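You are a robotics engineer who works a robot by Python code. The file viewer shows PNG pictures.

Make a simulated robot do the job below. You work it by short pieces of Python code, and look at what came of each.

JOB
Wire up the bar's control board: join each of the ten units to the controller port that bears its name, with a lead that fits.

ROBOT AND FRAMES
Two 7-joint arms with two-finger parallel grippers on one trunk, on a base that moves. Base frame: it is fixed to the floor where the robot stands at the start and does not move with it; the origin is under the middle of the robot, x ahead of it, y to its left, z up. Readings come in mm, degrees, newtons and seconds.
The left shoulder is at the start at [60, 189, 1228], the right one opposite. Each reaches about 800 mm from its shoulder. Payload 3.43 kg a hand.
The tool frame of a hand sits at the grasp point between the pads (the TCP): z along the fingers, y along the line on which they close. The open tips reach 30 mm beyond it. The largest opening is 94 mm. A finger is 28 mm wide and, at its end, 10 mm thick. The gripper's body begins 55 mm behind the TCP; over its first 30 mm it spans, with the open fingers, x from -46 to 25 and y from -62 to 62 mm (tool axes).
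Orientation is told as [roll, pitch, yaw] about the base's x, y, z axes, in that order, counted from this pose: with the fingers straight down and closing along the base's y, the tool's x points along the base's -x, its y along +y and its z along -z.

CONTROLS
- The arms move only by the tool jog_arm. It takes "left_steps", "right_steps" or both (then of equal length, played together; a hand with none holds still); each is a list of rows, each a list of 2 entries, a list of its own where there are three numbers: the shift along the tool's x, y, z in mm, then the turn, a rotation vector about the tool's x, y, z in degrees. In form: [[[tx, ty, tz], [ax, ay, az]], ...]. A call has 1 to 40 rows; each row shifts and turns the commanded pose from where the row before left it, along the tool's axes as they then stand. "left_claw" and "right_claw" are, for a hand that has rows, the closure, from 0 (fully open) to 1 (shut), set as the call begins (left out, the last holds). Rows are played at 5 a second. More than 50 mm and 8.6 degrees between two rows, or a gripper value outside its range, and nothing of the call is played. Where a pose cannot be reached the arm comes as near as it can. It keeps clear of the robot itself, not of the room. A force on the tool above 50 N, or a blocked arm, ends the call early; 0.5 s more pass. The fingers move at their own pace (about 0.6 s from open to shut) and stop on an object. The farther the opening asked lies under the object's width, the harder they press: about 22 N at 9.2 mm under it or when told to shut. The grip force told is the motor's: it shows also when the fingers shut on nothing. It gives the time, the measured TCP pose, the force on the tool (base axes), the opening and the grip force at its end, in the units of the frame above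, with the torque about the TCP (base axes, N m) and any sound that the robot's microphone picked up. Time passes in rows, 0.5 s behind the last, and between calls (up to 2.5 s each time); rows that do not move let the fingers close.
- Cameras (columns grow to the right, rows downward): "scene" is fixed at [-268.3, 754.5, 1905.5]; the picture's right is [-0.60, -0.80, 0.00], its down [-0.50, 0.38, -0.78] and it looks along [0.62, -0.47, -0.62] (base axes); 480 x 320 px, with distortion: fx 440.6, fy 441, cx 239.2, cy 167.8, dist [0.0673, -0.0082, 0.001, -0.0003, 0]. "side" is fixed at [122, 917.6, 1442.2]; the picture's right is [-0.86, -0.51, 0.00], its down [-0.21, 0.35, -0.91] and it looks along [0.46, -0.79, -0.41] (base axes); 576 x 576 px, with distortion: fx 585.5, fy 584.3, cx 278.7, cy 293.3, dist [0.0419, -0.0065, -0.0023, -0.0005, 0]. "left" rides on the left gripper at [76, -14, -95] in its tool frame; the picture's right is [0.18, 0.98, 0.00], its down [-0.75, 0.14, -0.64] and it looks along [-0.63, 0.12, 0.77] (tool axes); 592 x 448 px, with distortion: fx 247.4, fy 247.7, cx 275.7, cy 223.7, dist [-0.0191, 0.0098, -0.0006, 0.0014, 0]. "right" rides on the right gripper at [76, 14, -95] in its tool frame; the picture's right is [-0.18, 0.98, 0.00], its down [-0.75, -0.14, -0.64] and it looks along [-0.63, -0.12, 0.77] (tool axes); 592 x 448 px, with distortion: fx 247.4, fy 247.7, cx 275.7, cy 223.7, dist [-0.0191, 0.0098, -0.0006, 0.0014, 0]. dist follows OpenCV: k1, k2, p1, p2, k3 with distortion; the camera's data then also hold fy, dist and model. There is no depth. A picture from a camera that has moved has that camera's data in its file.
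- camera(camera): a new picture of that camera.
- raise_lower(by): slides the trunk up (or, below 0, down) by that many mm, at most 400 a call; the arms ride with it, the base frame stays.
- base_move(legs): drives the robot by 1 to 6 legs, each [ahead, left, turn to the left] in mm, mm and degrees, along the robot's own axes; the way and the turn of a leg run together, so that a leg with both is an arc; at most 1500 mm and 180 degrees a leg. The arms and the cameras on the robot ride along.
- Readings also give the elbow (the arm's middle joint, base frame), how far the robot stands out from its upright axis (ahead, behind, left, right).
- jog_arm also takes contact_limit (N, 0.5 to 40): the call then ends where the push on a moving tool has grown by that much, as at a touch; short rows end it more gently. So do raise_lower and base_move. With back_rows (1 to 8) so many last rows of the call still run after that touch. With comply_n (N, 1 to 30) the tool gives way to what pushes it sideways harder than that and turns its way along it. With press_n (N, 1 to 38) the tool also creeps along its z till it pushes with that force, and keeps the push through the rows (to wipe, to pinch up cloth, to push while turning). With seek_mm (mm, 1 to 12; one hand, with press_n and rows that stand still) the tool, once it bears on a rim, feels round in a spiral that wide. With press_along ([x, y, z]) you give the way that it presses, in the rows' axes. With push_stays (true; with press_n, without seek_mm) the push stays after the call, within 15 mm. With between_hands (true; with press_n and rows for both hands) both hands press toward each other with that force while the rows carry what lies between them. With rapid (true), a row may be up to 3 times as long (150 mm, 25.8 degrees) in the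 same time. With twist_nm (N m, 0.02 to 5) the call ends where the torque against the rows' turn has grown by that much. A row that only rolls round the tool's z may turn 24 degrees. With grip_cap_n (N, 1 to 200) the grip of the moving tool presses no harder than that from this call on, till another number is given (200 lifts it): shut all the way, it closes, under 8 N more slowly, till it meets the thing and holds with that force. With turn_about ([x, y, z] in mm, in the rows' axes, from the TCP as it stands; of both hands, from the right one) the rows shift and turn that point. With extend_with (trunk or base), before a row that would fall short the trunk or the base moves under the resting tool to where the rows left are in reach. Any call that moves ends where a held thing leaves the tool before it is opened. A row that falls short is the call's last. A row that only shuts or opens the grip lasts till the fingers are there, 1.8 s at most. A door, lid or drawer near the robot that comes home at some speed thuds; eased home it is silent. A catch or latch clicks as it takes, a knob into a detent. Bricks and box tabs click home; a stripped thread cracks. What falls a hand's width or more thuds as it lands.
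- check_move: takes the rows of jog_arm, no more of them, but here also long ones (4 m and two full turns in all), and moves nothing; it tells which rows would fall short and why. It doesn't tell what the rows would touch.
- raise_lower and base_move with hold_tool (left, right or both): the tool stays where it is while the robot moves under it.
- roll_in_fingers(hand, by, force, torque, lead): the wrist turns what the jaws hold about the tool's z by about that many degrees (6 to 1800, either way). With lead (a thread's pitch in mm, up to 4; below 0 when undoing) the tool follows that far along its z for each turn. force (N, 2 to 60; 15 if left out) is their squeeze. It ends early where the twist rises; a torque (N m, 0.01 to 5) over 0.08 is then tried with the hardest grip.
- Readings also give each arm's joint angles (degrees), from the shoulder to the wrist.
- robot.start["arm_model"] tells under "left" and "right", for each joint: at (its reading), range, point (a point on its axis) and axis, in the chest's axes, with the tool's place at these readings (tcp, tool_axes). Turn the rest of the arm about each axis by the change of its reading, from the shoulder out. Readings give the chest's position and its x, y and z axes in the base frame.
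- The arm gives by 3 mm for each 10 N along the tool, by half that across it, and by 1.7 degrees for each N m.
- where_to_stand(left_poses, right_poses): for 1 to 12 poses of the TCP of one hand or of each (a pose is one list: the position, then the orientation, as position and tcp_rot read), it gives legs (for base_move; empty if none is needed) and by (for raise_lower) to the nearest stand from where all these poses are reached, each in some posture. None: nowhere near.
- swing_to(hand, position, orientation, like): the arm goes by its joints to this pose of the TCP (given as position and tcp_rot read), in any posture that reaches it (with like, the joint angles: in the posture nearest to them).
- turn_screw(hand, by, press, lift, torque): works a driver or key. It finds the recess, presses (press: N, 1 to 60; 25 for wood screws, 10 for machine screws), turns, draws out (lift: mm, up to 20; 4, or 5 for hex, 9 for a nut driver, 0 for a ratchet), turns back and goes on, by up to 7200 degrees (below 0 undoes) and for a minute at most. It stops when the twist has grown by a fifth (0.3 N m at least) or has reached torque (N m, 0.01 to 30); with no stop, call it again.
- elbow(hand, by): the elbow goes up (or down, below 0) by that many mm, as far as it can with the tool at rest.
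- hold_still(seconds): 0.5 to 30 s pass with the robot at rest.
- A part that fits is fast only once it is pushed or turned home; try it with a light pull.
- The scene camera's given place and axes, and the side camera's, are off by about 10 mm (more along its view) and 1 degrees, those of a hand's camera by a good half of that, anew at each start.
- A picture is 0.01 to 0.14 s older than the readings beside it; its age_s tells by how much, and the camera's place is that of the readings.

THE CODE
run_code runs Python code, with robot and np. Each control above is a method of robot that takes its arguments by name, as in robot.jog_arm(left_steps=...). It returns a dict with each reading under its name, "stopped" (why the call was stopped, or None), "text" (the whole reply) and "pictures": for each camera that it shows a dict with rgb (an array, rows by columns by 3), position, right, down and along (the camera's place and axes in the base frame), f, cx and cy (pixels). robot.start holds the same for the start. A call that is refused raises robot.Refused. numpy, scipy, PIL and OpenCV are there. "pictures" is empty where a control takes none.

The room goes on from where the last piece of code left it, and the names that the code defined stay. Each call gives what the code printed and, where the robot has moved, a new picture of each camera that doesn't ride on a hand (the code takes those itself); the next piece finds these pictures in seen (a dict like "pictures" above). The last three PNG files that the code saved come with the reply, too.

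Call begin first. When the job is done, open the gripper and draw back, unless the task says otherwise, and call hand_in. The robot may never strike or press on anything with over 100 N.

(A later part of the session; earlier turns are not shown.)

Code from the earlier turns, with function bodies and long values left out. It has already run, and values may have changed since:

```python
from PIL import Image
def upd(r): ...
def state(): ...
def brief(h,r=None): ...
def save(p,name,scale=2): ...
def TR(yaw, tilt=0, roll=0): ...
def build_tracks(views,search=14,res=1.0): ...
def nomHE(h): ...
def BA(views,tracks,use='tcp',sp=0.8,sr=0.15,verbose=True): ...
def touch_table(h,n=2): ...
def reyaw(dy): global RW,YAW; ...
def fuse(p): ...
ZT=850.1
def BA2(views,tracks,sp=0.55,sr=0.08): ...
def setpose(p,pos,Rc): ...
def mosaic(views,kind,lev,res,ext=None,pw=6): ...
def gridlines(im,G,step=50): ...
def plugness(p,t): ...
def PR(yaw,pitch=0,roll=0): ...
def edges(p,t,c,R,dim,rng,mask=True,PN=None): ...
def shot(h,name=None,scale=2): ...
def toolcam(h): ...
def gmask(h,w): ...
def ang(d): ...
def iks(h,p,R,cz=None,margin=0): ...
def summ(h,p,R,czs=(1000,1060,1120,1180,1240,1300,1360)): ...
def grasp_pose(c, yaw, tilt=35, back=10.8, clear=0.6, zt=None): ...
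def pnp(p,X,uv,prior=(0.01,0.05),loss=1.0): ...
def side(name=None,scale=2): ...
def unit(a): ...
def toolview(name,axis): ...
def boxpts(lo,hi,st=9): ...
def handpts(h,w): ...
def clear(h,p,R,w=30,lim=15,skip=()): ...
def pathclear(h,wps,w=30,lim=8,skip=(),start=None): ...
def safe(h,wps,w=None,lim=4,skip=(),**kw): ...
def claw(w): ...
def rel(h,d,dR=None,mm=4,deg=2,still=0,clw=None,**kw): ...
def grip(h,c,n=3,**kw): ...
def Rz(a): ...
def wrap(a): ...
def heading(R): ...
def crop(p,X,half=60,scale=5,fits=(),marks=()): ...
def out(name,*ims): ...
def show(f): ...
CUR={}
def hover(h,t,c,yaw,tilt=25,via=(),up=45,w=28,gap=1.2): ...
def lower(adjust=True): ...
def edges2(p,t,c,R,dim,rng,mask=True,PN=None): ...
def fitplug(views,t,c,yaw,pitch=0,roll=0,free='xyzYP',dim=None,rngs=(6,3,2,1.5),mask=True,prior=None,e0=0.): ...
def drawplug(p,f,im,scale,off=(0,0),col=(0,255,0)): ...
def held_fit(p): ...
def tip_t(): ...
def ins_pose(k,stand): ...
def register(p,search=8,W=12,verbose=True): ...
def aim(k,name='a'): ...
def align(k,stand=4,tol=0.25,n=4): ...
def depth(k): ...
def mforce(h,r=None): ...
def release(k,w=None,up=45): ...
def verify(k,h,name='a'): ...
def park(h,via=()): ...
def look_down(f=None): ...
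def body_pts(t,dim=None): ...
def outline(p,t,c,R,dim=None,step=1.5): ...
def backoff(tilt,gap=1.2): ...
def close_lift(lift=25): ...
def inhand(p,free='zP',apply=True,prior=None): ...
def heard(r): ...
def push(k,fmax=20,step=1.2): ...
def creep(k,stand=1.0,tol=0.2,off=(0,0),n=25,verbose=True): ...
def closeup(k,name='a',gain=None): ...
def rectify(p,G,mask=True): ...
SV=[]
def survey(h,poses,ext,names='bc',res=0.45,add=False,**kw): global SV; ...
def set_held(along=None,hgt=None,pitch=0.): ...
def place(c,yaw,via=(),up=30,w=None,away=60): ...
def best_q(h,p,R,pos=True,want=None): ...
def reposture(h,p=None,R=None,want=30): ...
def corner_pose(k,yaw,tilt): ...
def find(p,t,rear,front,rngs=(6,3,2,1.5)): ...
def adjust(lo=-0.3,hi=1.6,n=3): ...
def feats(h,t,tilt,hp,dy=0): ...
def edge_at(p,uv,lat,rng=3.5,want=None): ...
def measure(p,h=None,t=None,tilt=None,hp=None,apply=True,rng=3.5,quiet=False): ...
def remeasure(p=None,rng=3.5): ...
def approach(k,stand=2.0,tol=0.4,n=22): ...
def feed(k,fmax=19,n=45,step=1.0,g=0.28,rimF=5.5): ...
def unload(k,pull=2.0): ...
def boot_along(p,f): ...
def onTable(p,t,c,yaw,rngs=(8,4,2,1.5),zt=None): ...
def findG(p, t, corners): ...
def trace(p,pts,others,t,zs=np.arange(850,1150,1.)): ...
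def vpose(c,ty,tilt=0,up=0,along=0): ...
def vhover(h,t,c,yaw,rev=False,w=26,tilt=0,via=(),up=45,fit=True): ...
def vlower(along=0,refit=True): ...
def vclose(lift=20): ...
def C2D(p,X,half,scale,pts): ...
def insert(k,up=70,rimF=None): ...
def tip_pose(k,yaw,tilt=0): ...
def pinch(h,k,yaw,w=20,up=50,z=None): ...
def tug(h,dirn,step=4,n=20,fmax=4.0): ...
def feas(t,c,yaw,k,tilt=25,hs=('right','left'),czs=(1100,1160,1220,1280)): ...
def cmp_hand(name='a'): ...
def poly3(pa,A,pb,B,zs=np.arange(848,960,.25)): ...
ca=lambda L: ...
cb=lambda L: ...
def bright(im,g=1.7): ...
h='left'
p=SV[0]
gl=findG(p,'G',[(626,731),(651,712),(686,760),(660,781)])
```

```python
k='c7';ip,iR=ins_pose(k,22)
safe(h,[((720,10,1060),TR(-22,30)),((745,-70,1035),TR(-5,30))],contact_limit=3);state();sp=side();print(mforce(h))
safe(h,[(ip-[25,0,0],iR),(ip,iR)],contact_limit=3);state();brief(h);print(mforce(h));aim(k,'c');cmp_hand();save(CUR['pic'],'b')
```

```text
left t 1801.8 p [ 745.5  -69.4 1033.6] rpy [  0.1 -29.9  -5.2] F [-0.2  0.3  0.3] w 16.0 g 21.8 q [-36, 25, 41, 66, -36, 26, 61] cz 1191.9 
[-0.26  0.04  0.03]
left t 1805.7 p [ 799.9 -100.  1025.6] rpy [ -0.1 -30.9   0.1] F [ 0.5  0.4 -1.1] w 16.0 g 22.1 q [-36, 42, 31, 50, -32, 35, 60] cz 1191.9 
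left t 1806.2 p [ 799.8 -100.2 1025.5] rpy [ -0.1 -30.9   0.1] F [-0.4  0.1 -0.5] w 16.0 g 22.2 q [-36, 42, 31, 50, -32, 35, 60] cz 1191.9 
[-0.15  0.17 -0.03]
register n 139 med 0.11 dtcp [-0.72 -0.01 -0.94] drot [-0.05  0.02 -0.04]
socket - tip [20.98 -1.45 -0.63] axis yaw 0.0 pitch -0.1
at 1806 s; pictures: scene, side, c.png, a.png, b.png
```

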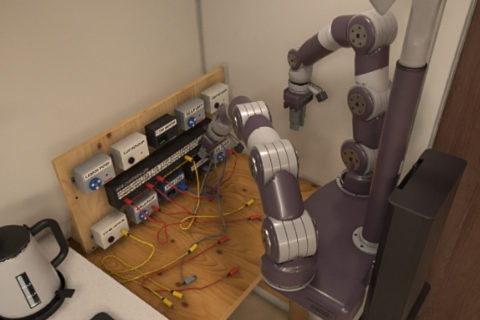

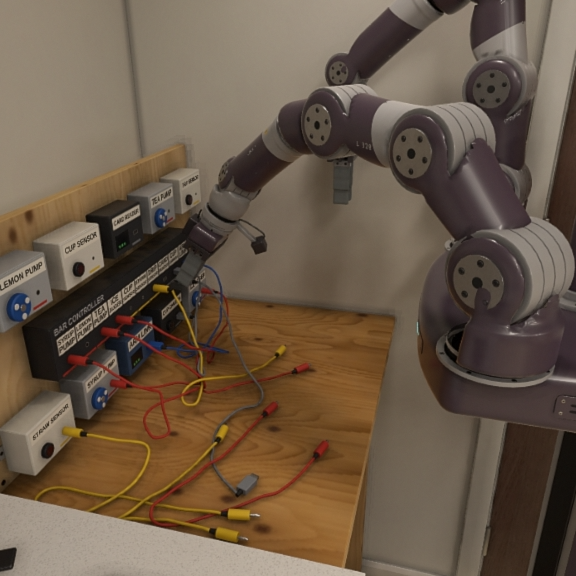

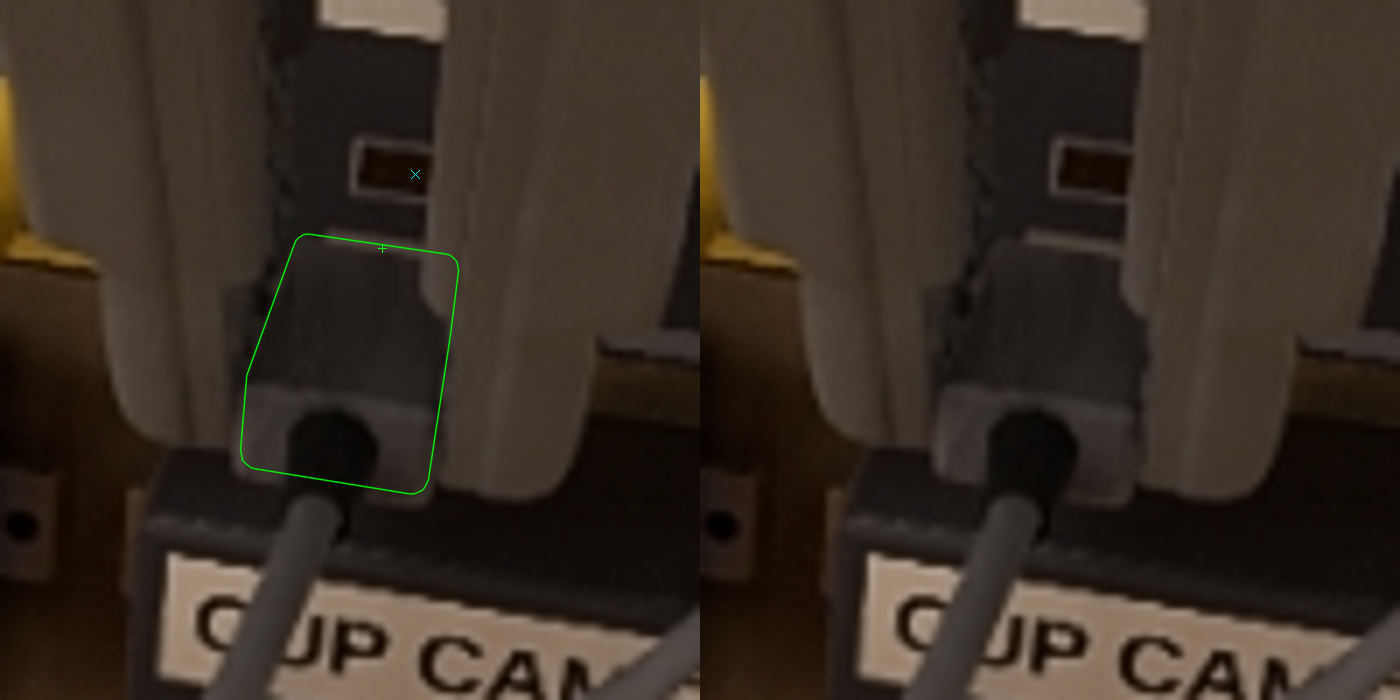

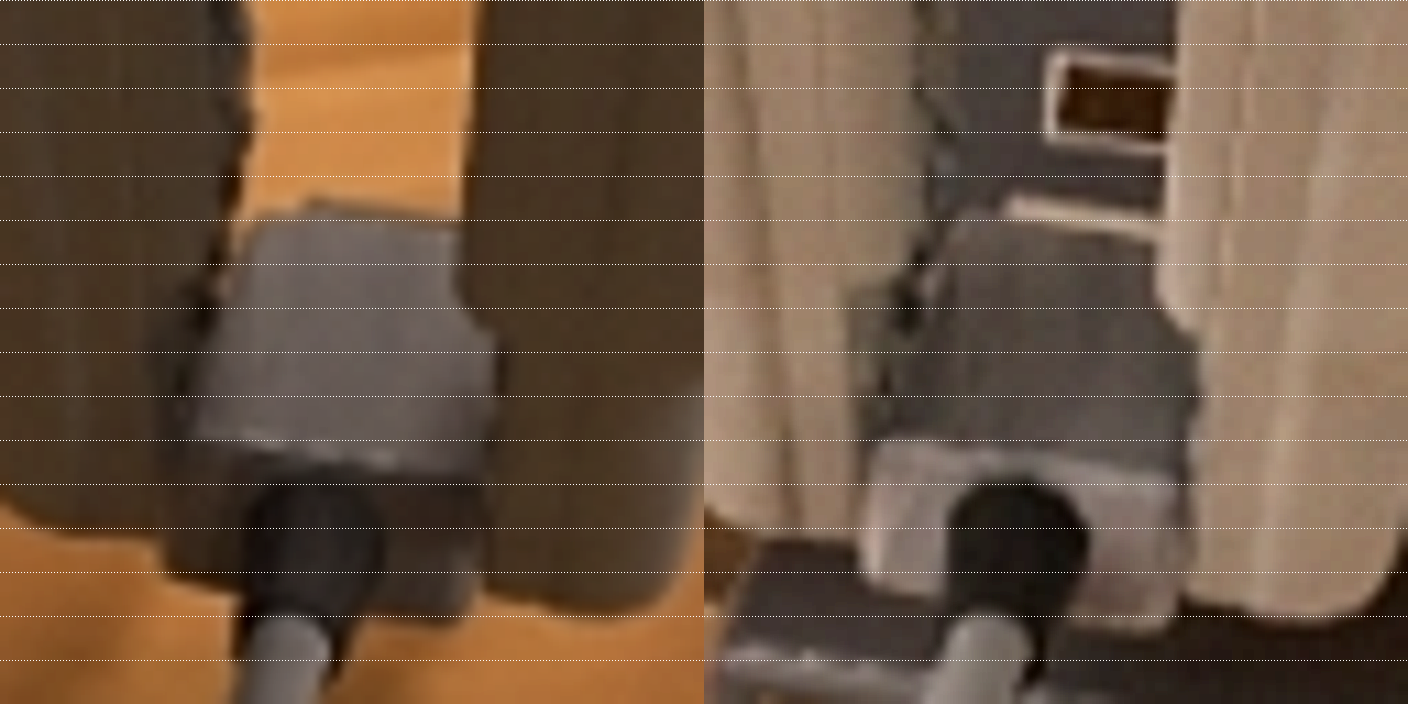

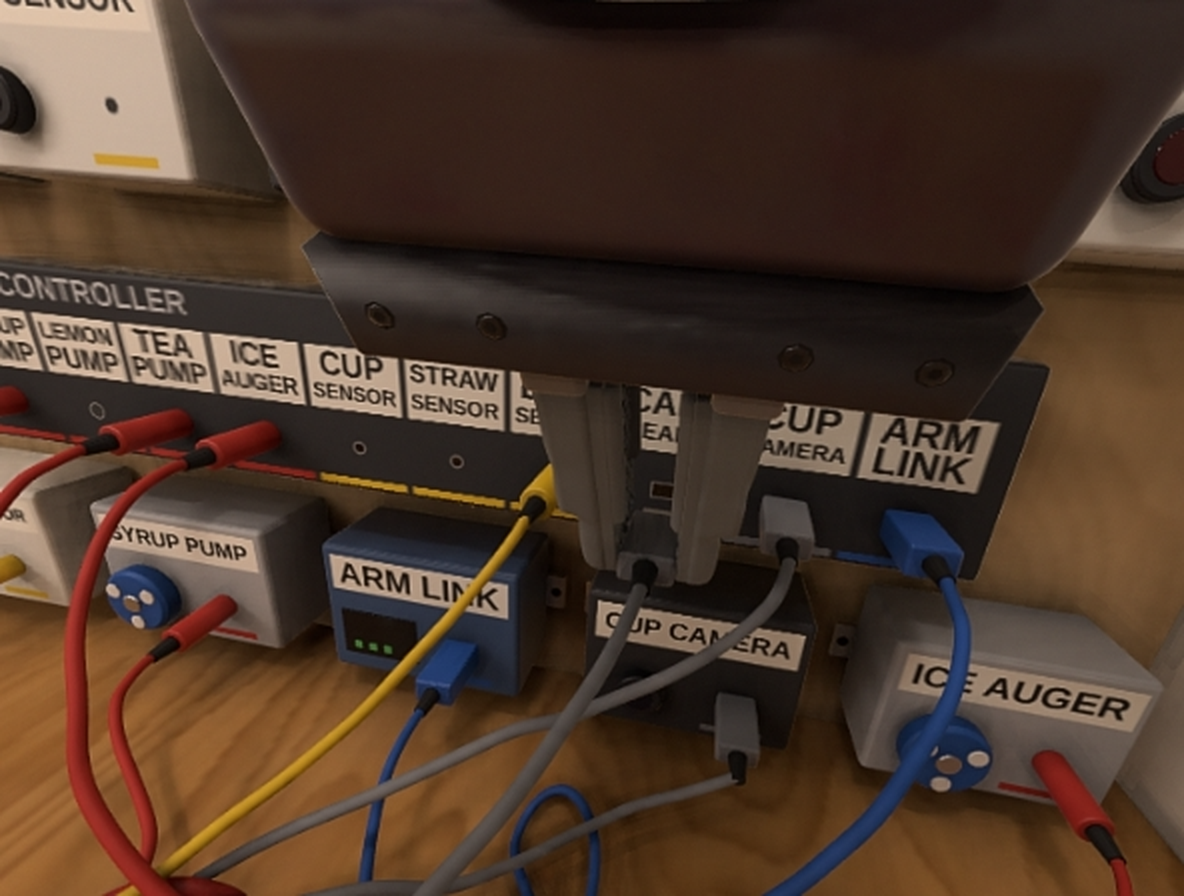

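```python
set_held(11.3,5.2,-0.7);insert('c7',up=50)
```

```text
approach [[21.2, -1.5, -0.5], [9.5, -1.0, 0.6], [6.7, 0.5, -0.3], [5.3, 0.1, -0.1], [3.3, -0.9, 1.2], [2.4, 0.2, 0.4]] rot err 0.2
[0,0,0][-2.0,-0.4,0.5] [0,0,0][-1.1,-0.4,-0.0] [0,0,0][-1.1,-0.4,-0.1] [0,0,0][-0.3,-0.8,0.3] [0,0,-2][0.8,-0.5,0.2] [-3,1,0][1.4,-0.5,0.1] [-3,1,0][1.7,-0.3,0.1] [-5,1,0][2.7,-0.0,0.1] [-6,0,0][3.0,0.0,0.1] [-6,0,0][3.1,0.1,0.1] [-7,1,0][4.0,0.2,0.1] [-8,0,0][4.3,0.2,0.1] [-9,0,0][4.5,0.2,0.1] [-11,1,0][5.2,0.2,0.1] [-11,1,0][5.4,0.2,0.1] [-9,1,0][8.8,0.2,0.0]SNAP [-9,0,0][9.0,0.2,0.0] [-12,0,0][9.4,0.2,0.0] [-12,0,0][9.4,0.2,0.0] [-16,1,0][9.4,0.2,0.0] [-19,2,0][9.4,0.2,-0.0]
['heard: snap']
snap
left t 1830.3 p [ 830.6 -100.7 1023.4] rpy [  0.1 -30.2   0.1] F [-18.6   1.4   0.3] w 16.0 g 21.9 q [-34, 52, 23, 42, -26, 40, 51] cz 1191.1 
pull test [5.6 0.1 2.3] depth [9.4  0.14 0.09] was [ 9.38  0.17 -0.01] []
left t 1837.6 p [ 830.3 -100.4 1023.1] rpy [ -0.1 -31.   -0.1] F [ 0.7  0.7 -0.4] w 25.7 g 0.1 q [-34, 50, 25, 44, -28, 38, 53] cz 1191.9 
left t 1841.5 p [ 792.3 -101.3 1075.3] rpy [ -0.1 -31.    0. ] F [ 0.1  0.1 -0.4] w 25.7 g 0.0 q [-37, 37, 29, 53, -29, 39, 56] cz 1191.9 
register n 183 med 0.09 dtcp [-0.01 -0.14 -0.33] drot [-0.   -0.03  0.04]
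seat gap None
at 1842 s; pictures: scene, side, c.png, a.png, b.png
```

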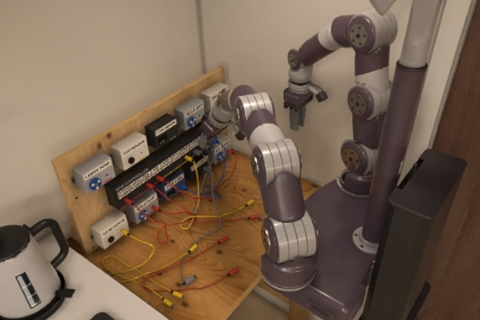

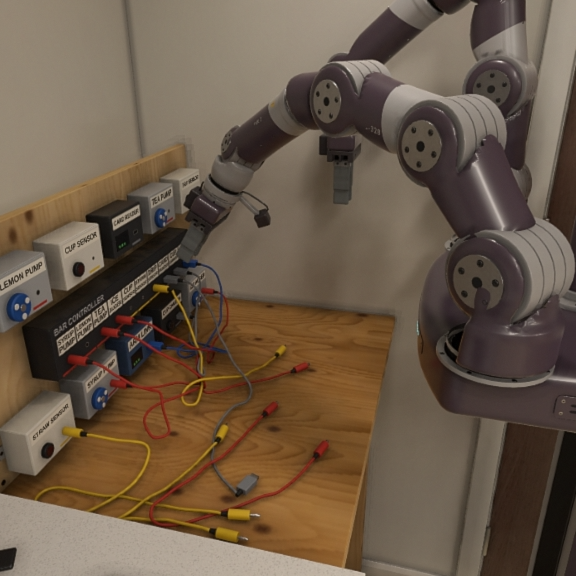

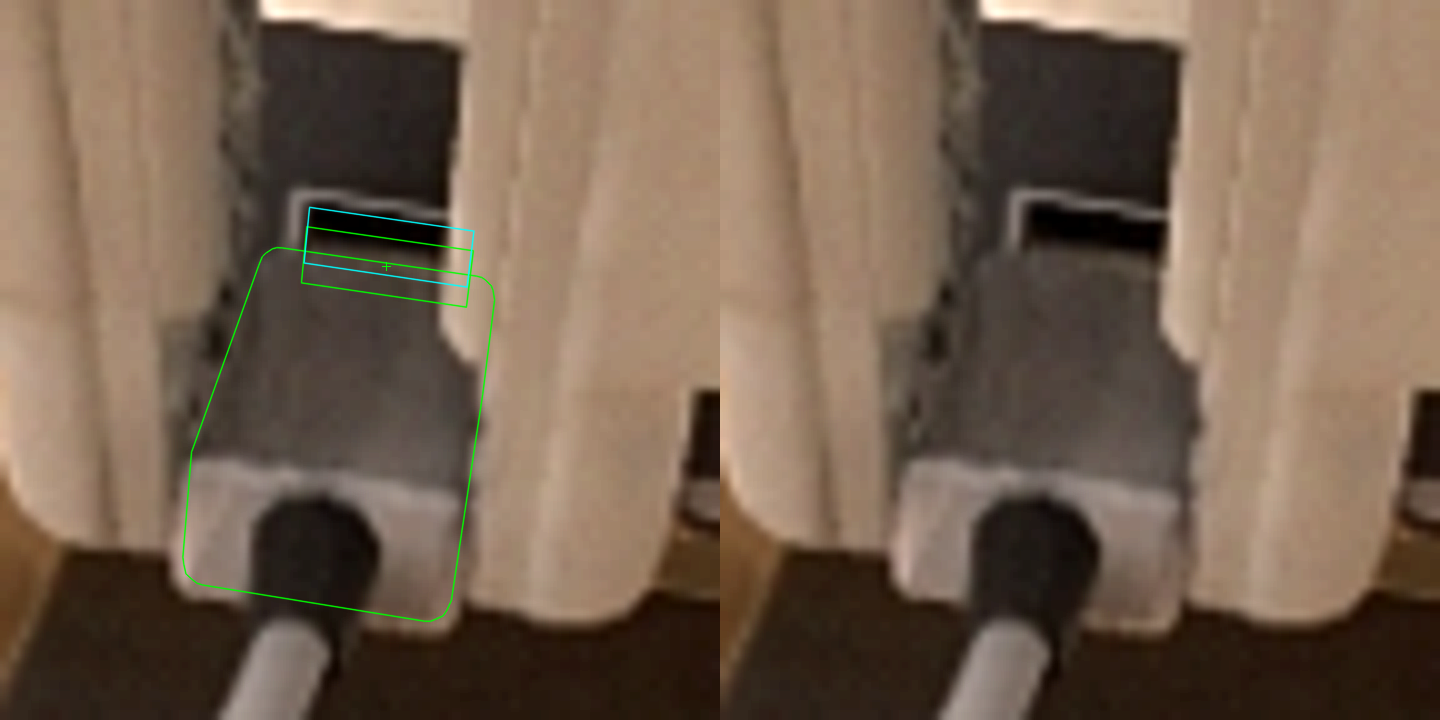

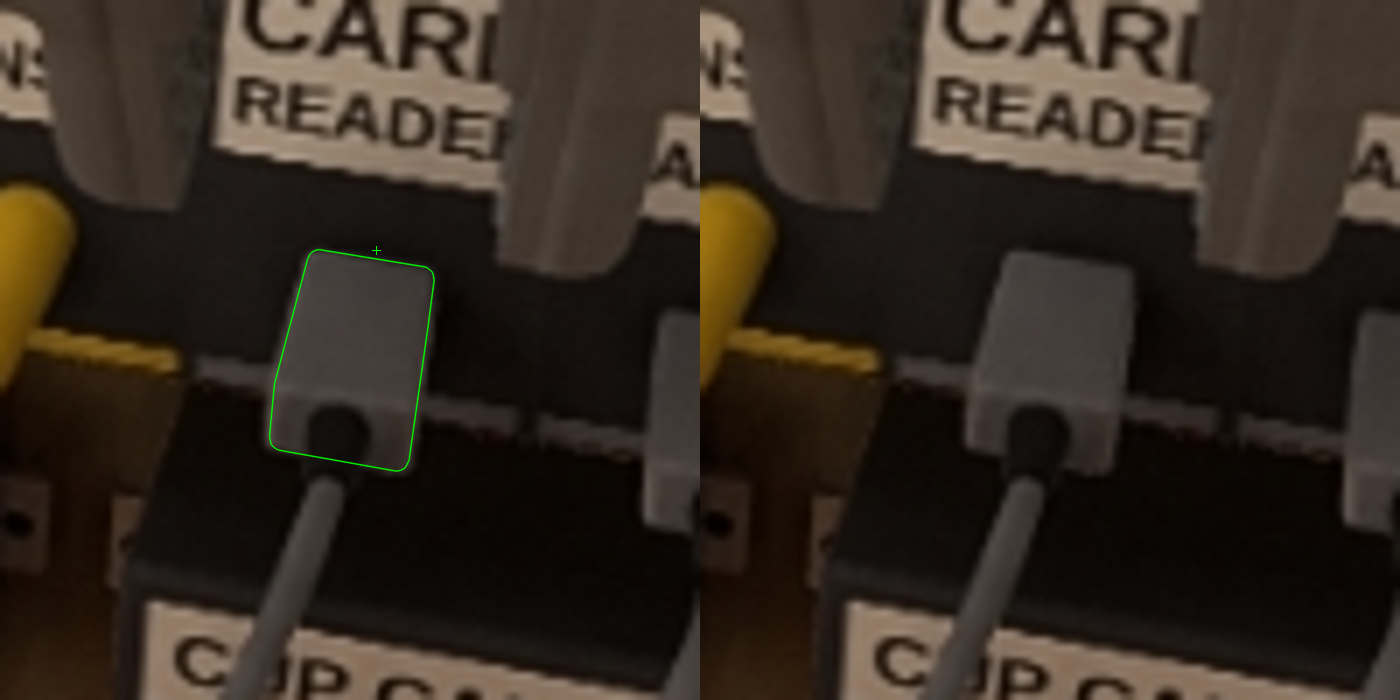

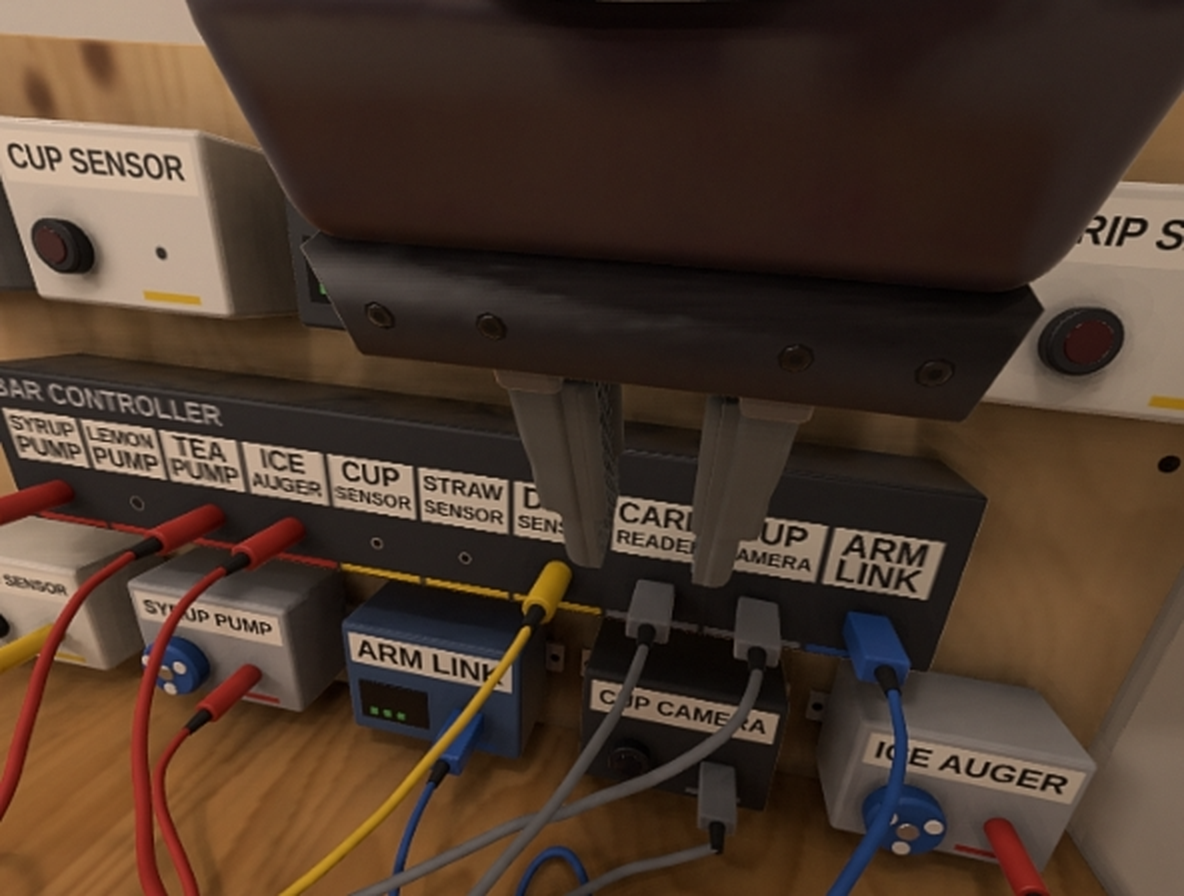

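```python
safe(h,[((720,-50,1085),TR(0,25))],quiet=True)
survey(h,[((660,20,1050),TR(0,5)),((630,170,1020),TR(0,0)),((680,265,1030),TR(0,3))],(480,860,-120,390),names='cb',res=0.5)
```

```text
[703, 704, 705]
left t 1848.8 p [ 679.6  265.3 1030.5] rpy [ 0.2 -2.7 -0.3] F [-0.  -0.9 -0.4] w 94.0 g 0.0 q [9, 14, 38, 85, 0, 39, -9] cz 1191.1
at 1849 s; pictures: scene, side, c.png, b.png, a.png
```

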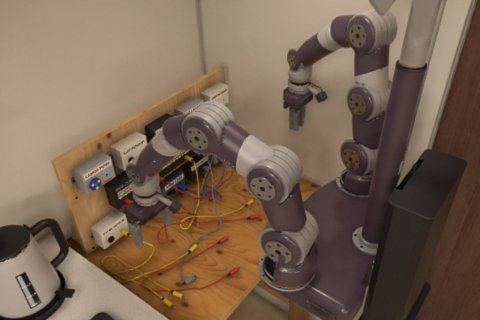

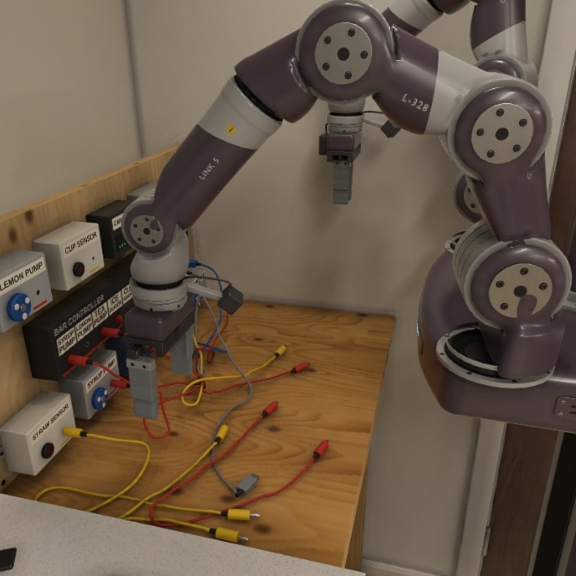

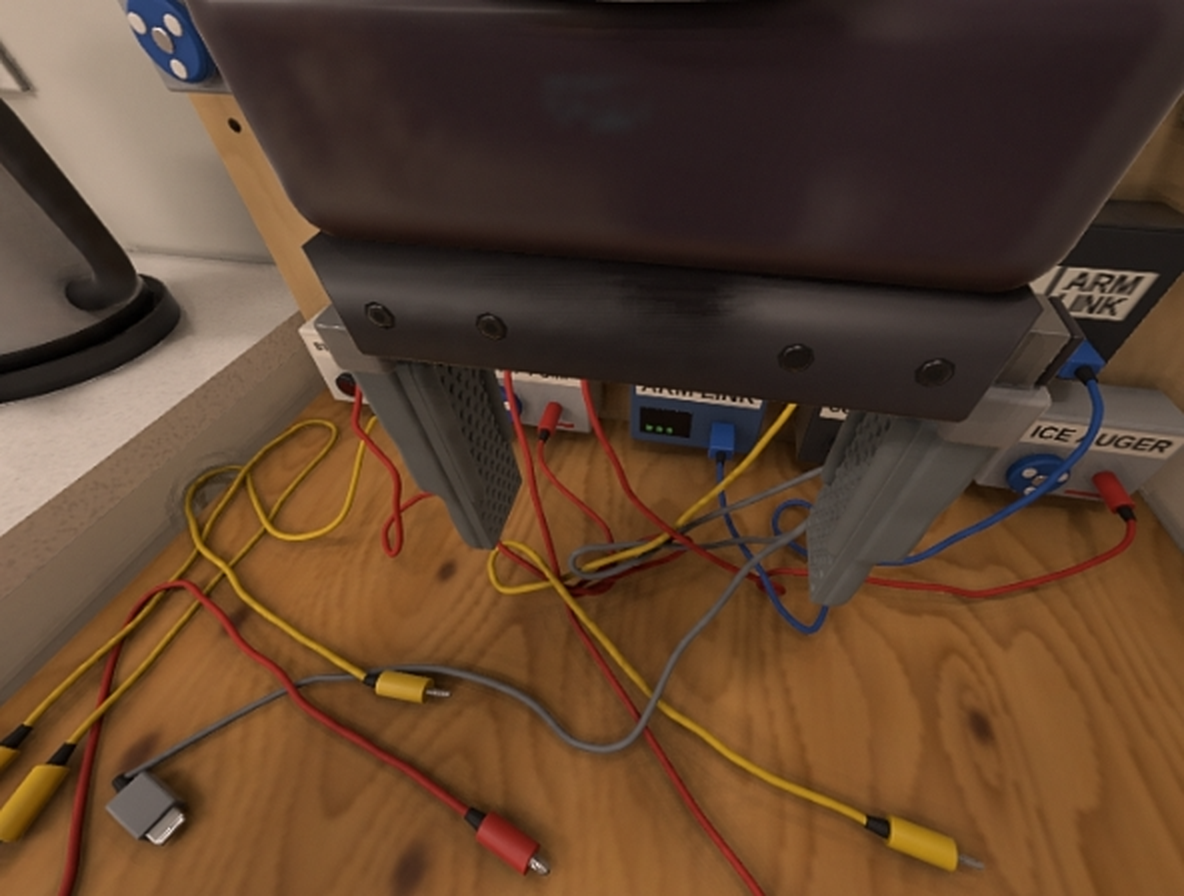

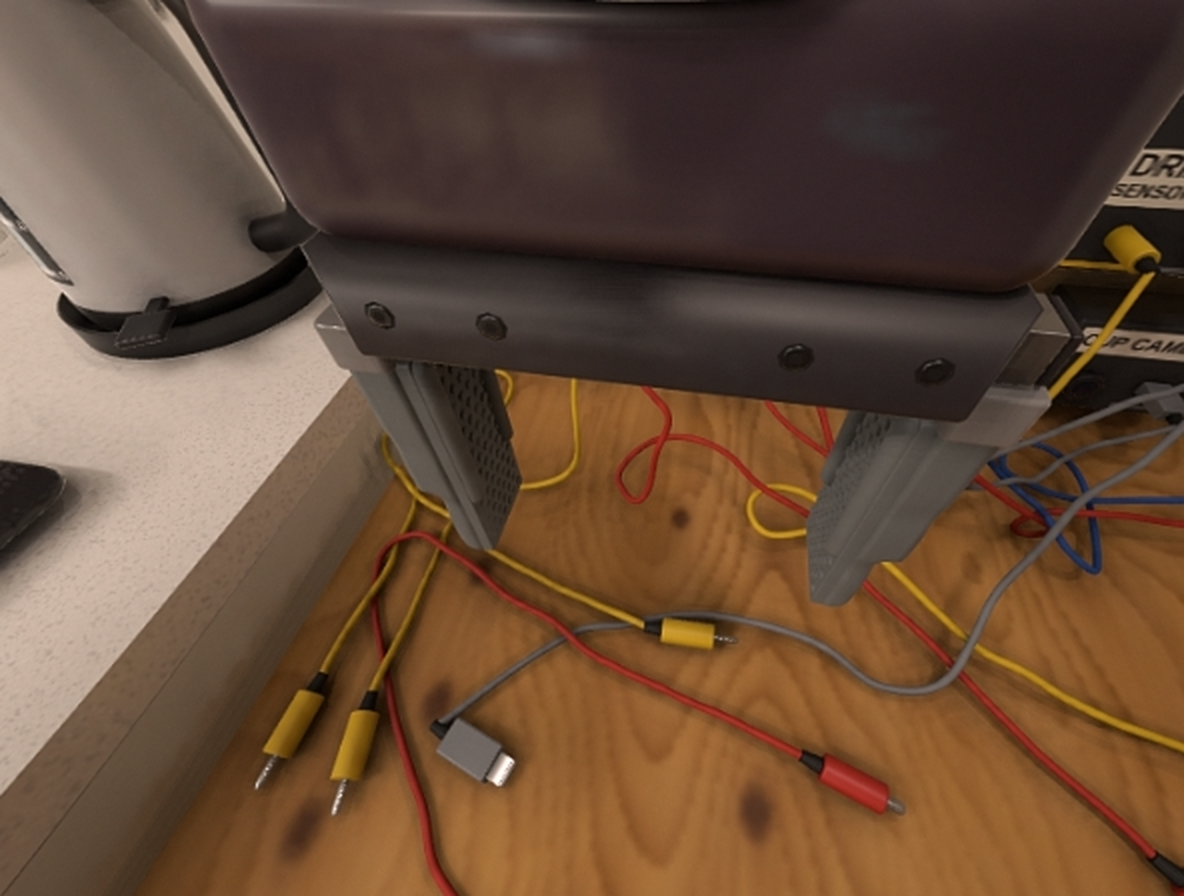

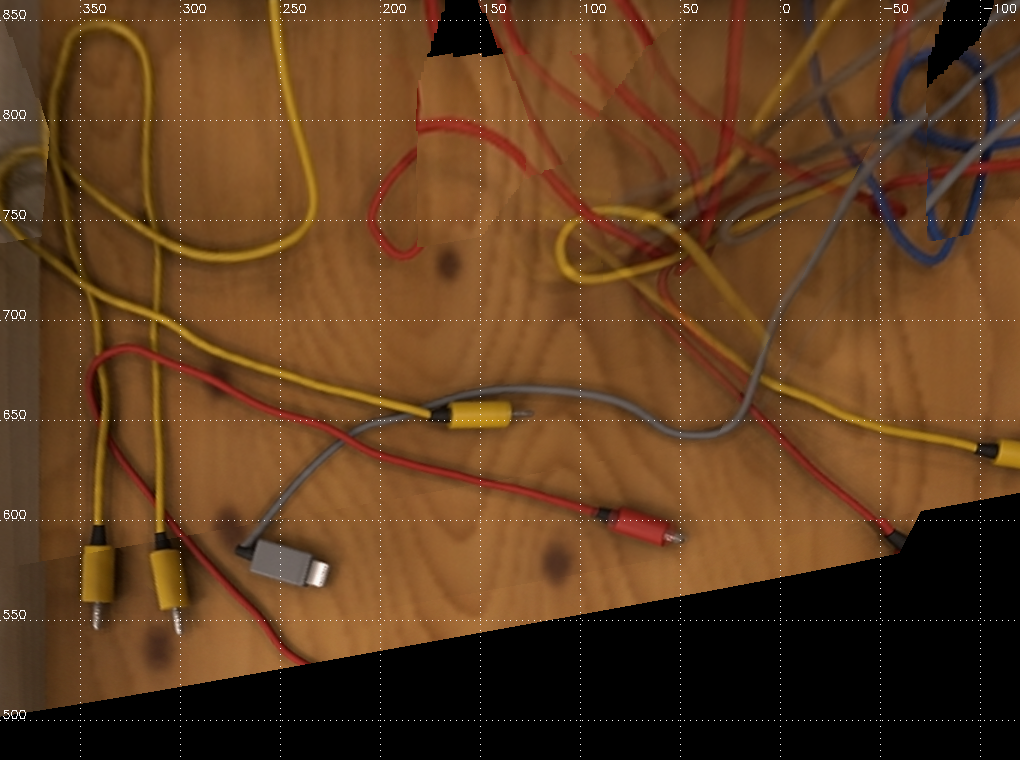

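```python
safe(h,[((665,215,985),TR(60,0)),((668,222,960),TR(75,0))],claw=claw(40));state();p=shot(h,'b')
im,G=mosaic([p],'table',852,0.25,(600,760,90,300),pw=14);Image.fromarray(gridlines(im,G)).save('a.png')
```

```text
left t 1852.3 p [667.9 222.6 956.3] rpy [-0.   0.1 75.4] F [0.7 0.2 0.1] w 40.4 g 0.0 q [3, 22, 43, 84, 0, 31, 72] cz 1191.1
at 1853 s; pictures: scene, side, b.png, a.png
```

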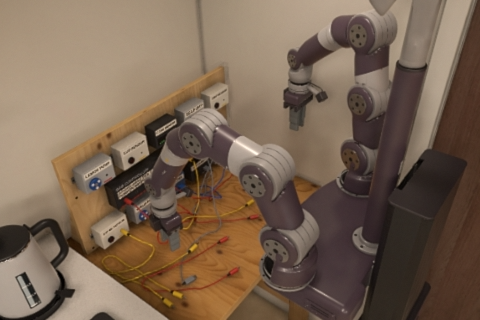

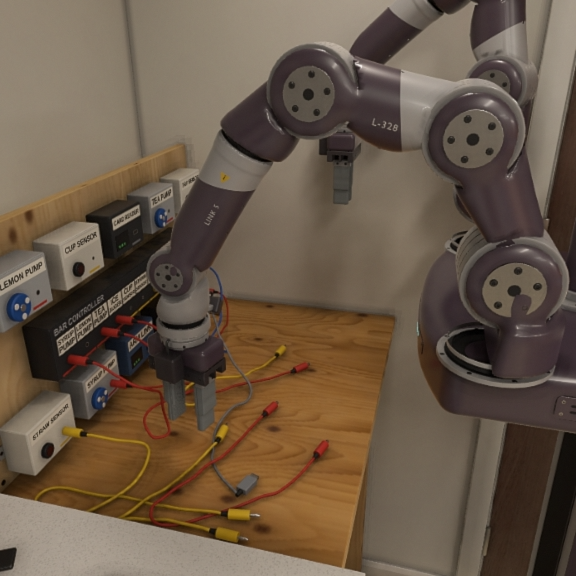

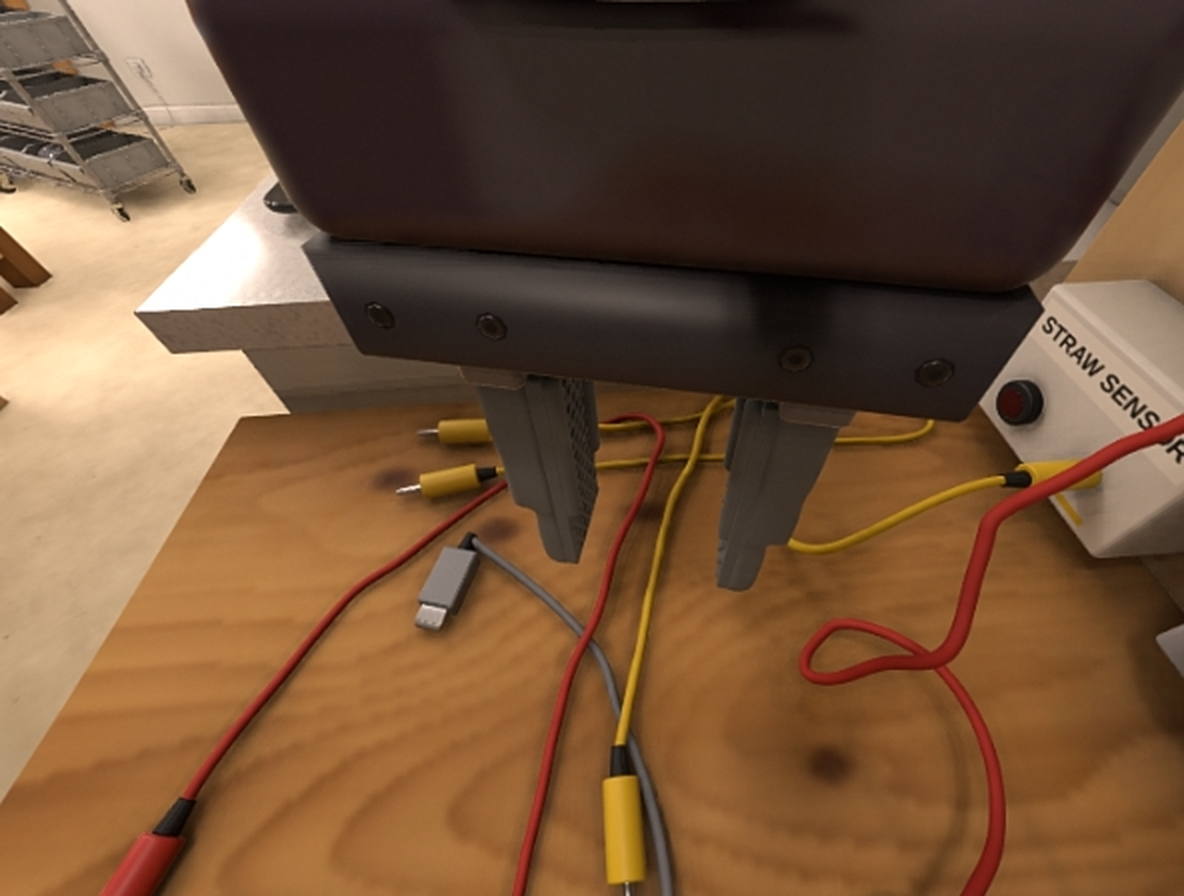

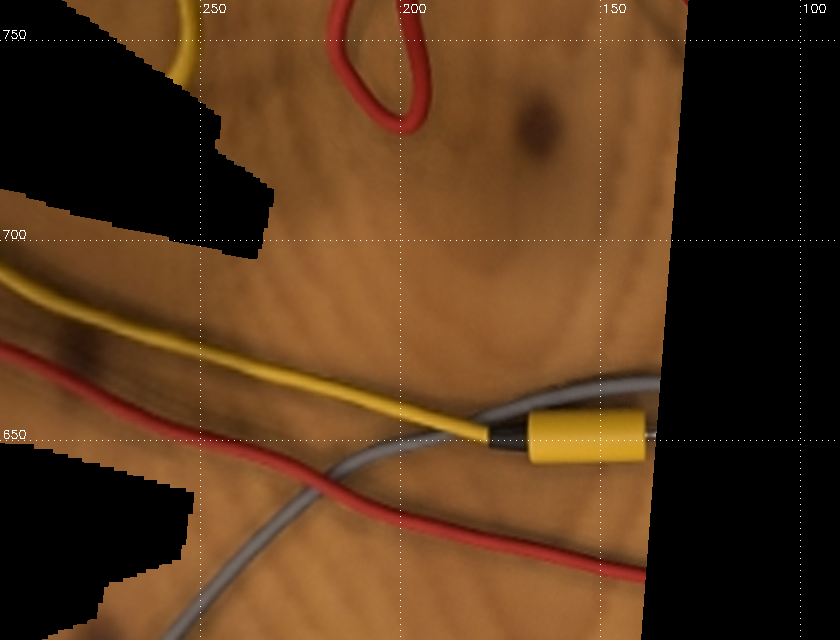

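```python
pinch(h,(666.5,230),74,w=11,up=25)
rel(h,[0,0,28],mm=3,contact_limit=3);state();shot(h,'c')
P,R=tip_pose((690,238,ZT),92);safe(h,[(P+[0,0,28],R),(P+[0,0,7],R)],contact_limit=3,quiet=True,lim=2)
r=rel(h,[0,0,-10],mm=1,contact_limit=2.5);brief(h)
grip(h,claw(14),5);rel(h,[0,0,20],mm=4,contact_limit=4);safe(h,[((680,190,980),TR(75,0))]);grip(h,claw(50),4);state();p=shot(h,'b')
```

```text
left t 1858.6 p [665.9 228.6 879.1] rpy [ 0.   0.  73.8] F [0.4 0.4 2.5] w 11.1 g 0.0 q [4, 33, 46, 78, 0, 23, 71] cz 1191.2 STOP: stopped in row 9 (left hand): the force on the tool changed by as much as was asked; the commanded pose now lies on the row's line, as far along as the tool got
left t 1860.0 p [666.  228.5 879.3] rpy [ 0.   0.  73.8] F [ 0.1 -0.9 -0.4] w 3.2 g 21.8 q [4, 33, 46, 78, 0, 23, 71] cz 1191.1 
left t 1867.8 p [691.  238.  879.1] rpy [ 0.2  0.1 91.8] F [ 0.1 -1.1  0.1] w 3.2 g 21.6 q [5, 38, 42, 73, 0, 27, 87] cz 1191.1 STOP: stopped in row 9 (left hand): the force on the tool changed by as much as was asked; the commanded pose now lies on the row's line, as far along as the tool got
left t 1872.1 p [678.2 190.4 977.9] rpy [-0.2  0.  74.5] F [ 0.9  0.8 -0.3] w 14.1 g 0.1 q [-2, 22, 40, 83, 0, 35, 77] cz 1191.1
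at 1874 s; pictures: scene, side, a.png, c.png, b.png
```

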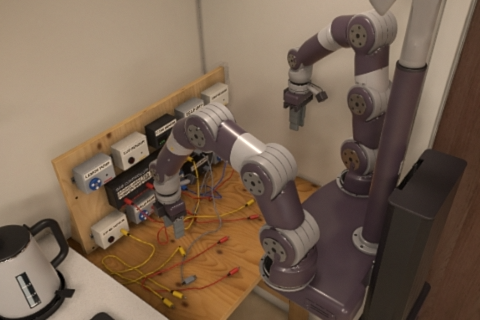

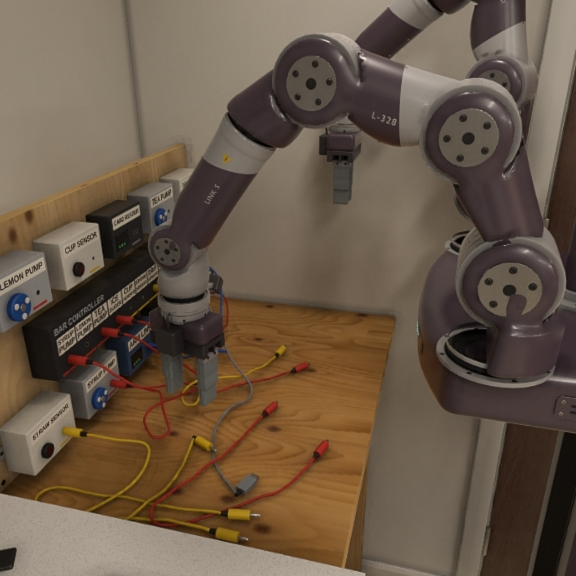

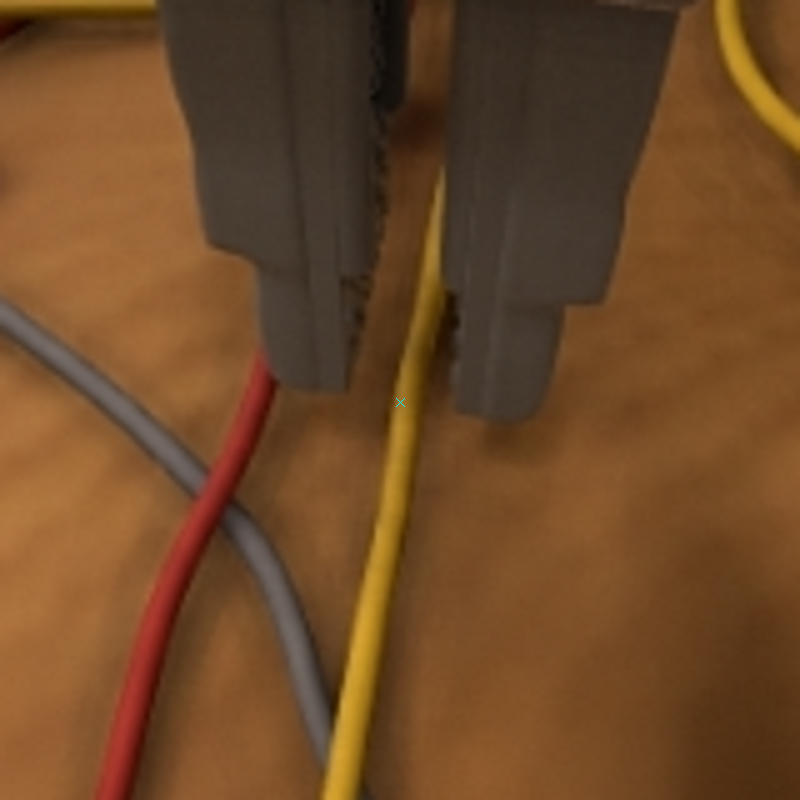

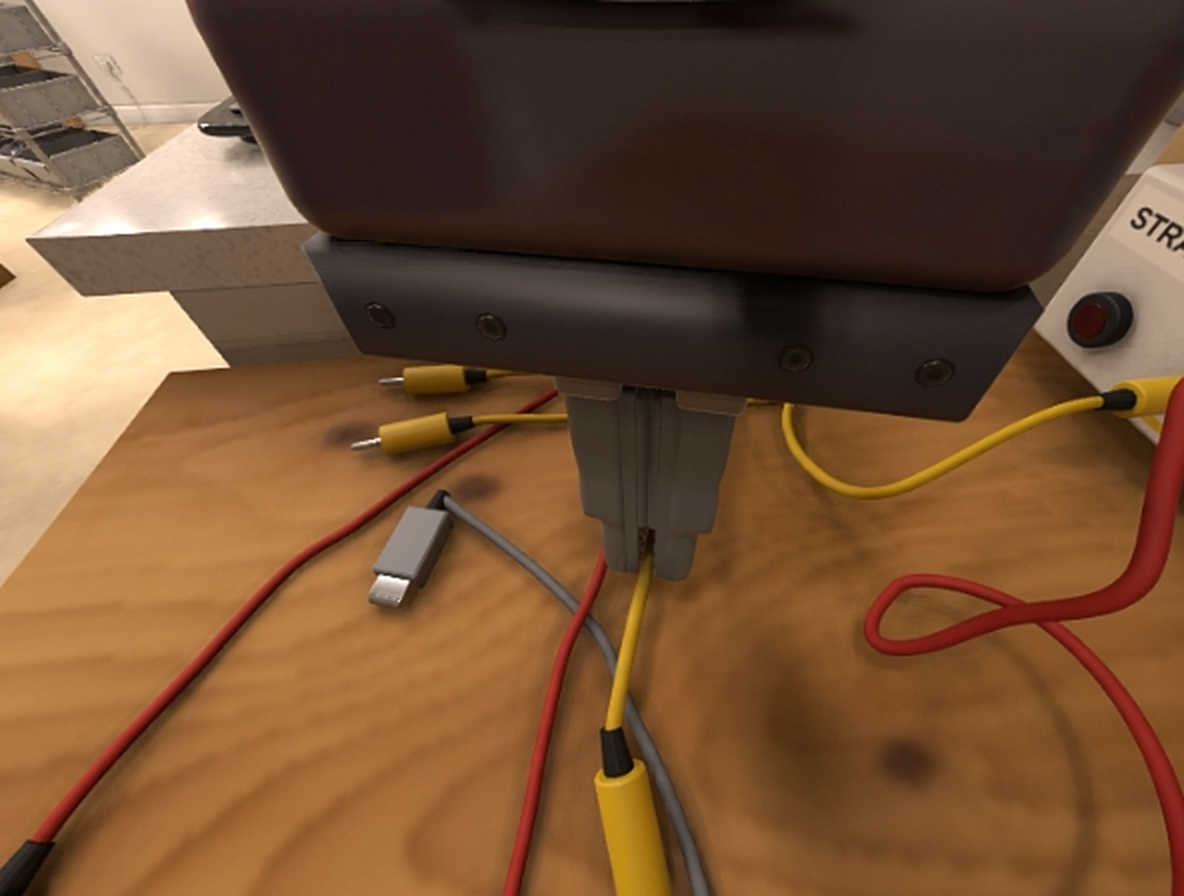

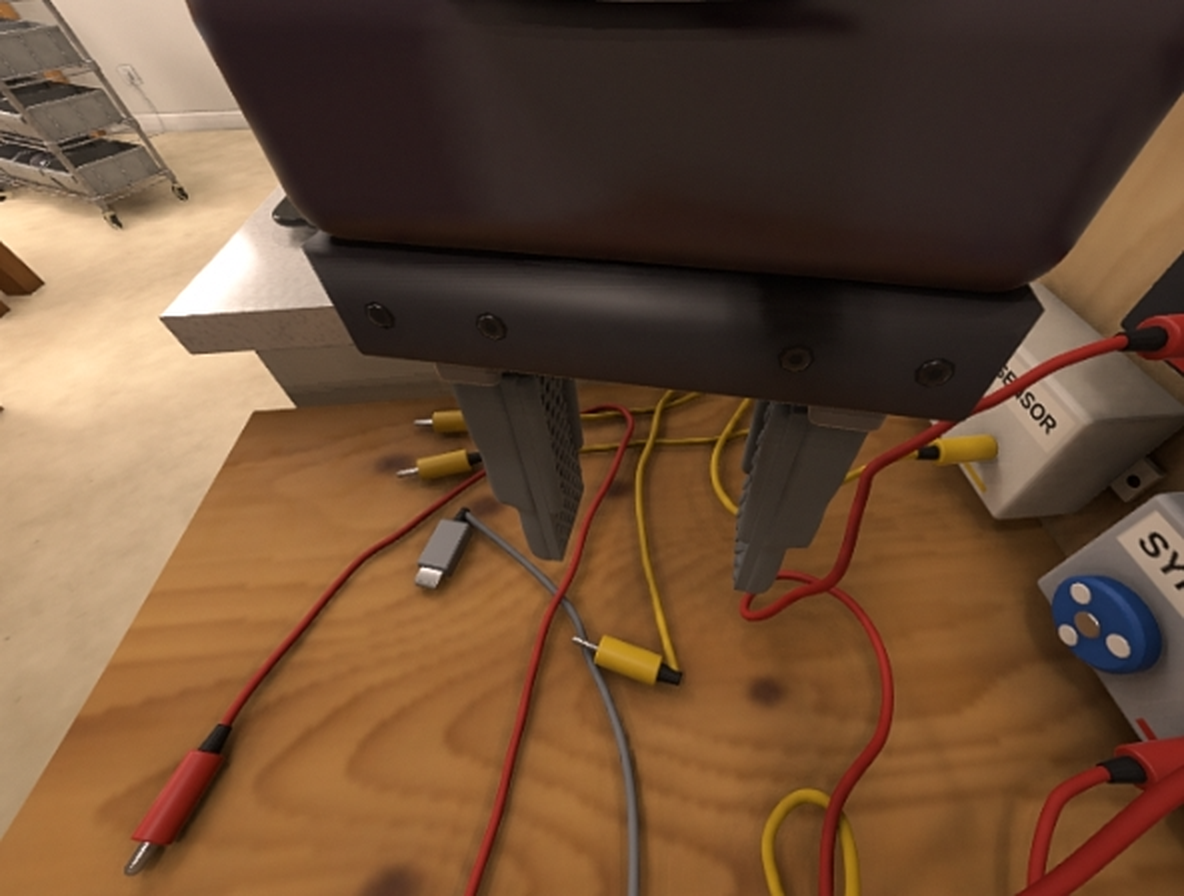

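```python
yb=find(p,'Y',(660,668),(599,651));CUR['name']='YB2'
f=vhover(h,'Y',yb['c'],yb['yaw'],rev=True,w=22,up=45,via=[((670,190,985),TR(10,0))])
```

```text
guess [669.5 183.3 856.2] 160 c [668.8 183.5 856.2] yaw 155.5 pitch 0.0 rms 0.21 n [(709, 0.82)]
clear [(1.1, 'finger', 'table')]
left t 1877.5 p [670.3 181.9 925.7] rpy [  0.    0.2 -24.5] F [-0.5 -0.7 -0.8] w 22.2 g 0.0 q [-3, 27, 42, 82, 0, 28, -21] cz 1191.1 
c [669.5 182.6 856.2] yaw 155.2 pitch 0.0 rms 0.49 n [(710, 0.62)]
at 1878 s; pictures: scene, side, a.png, b.png
```

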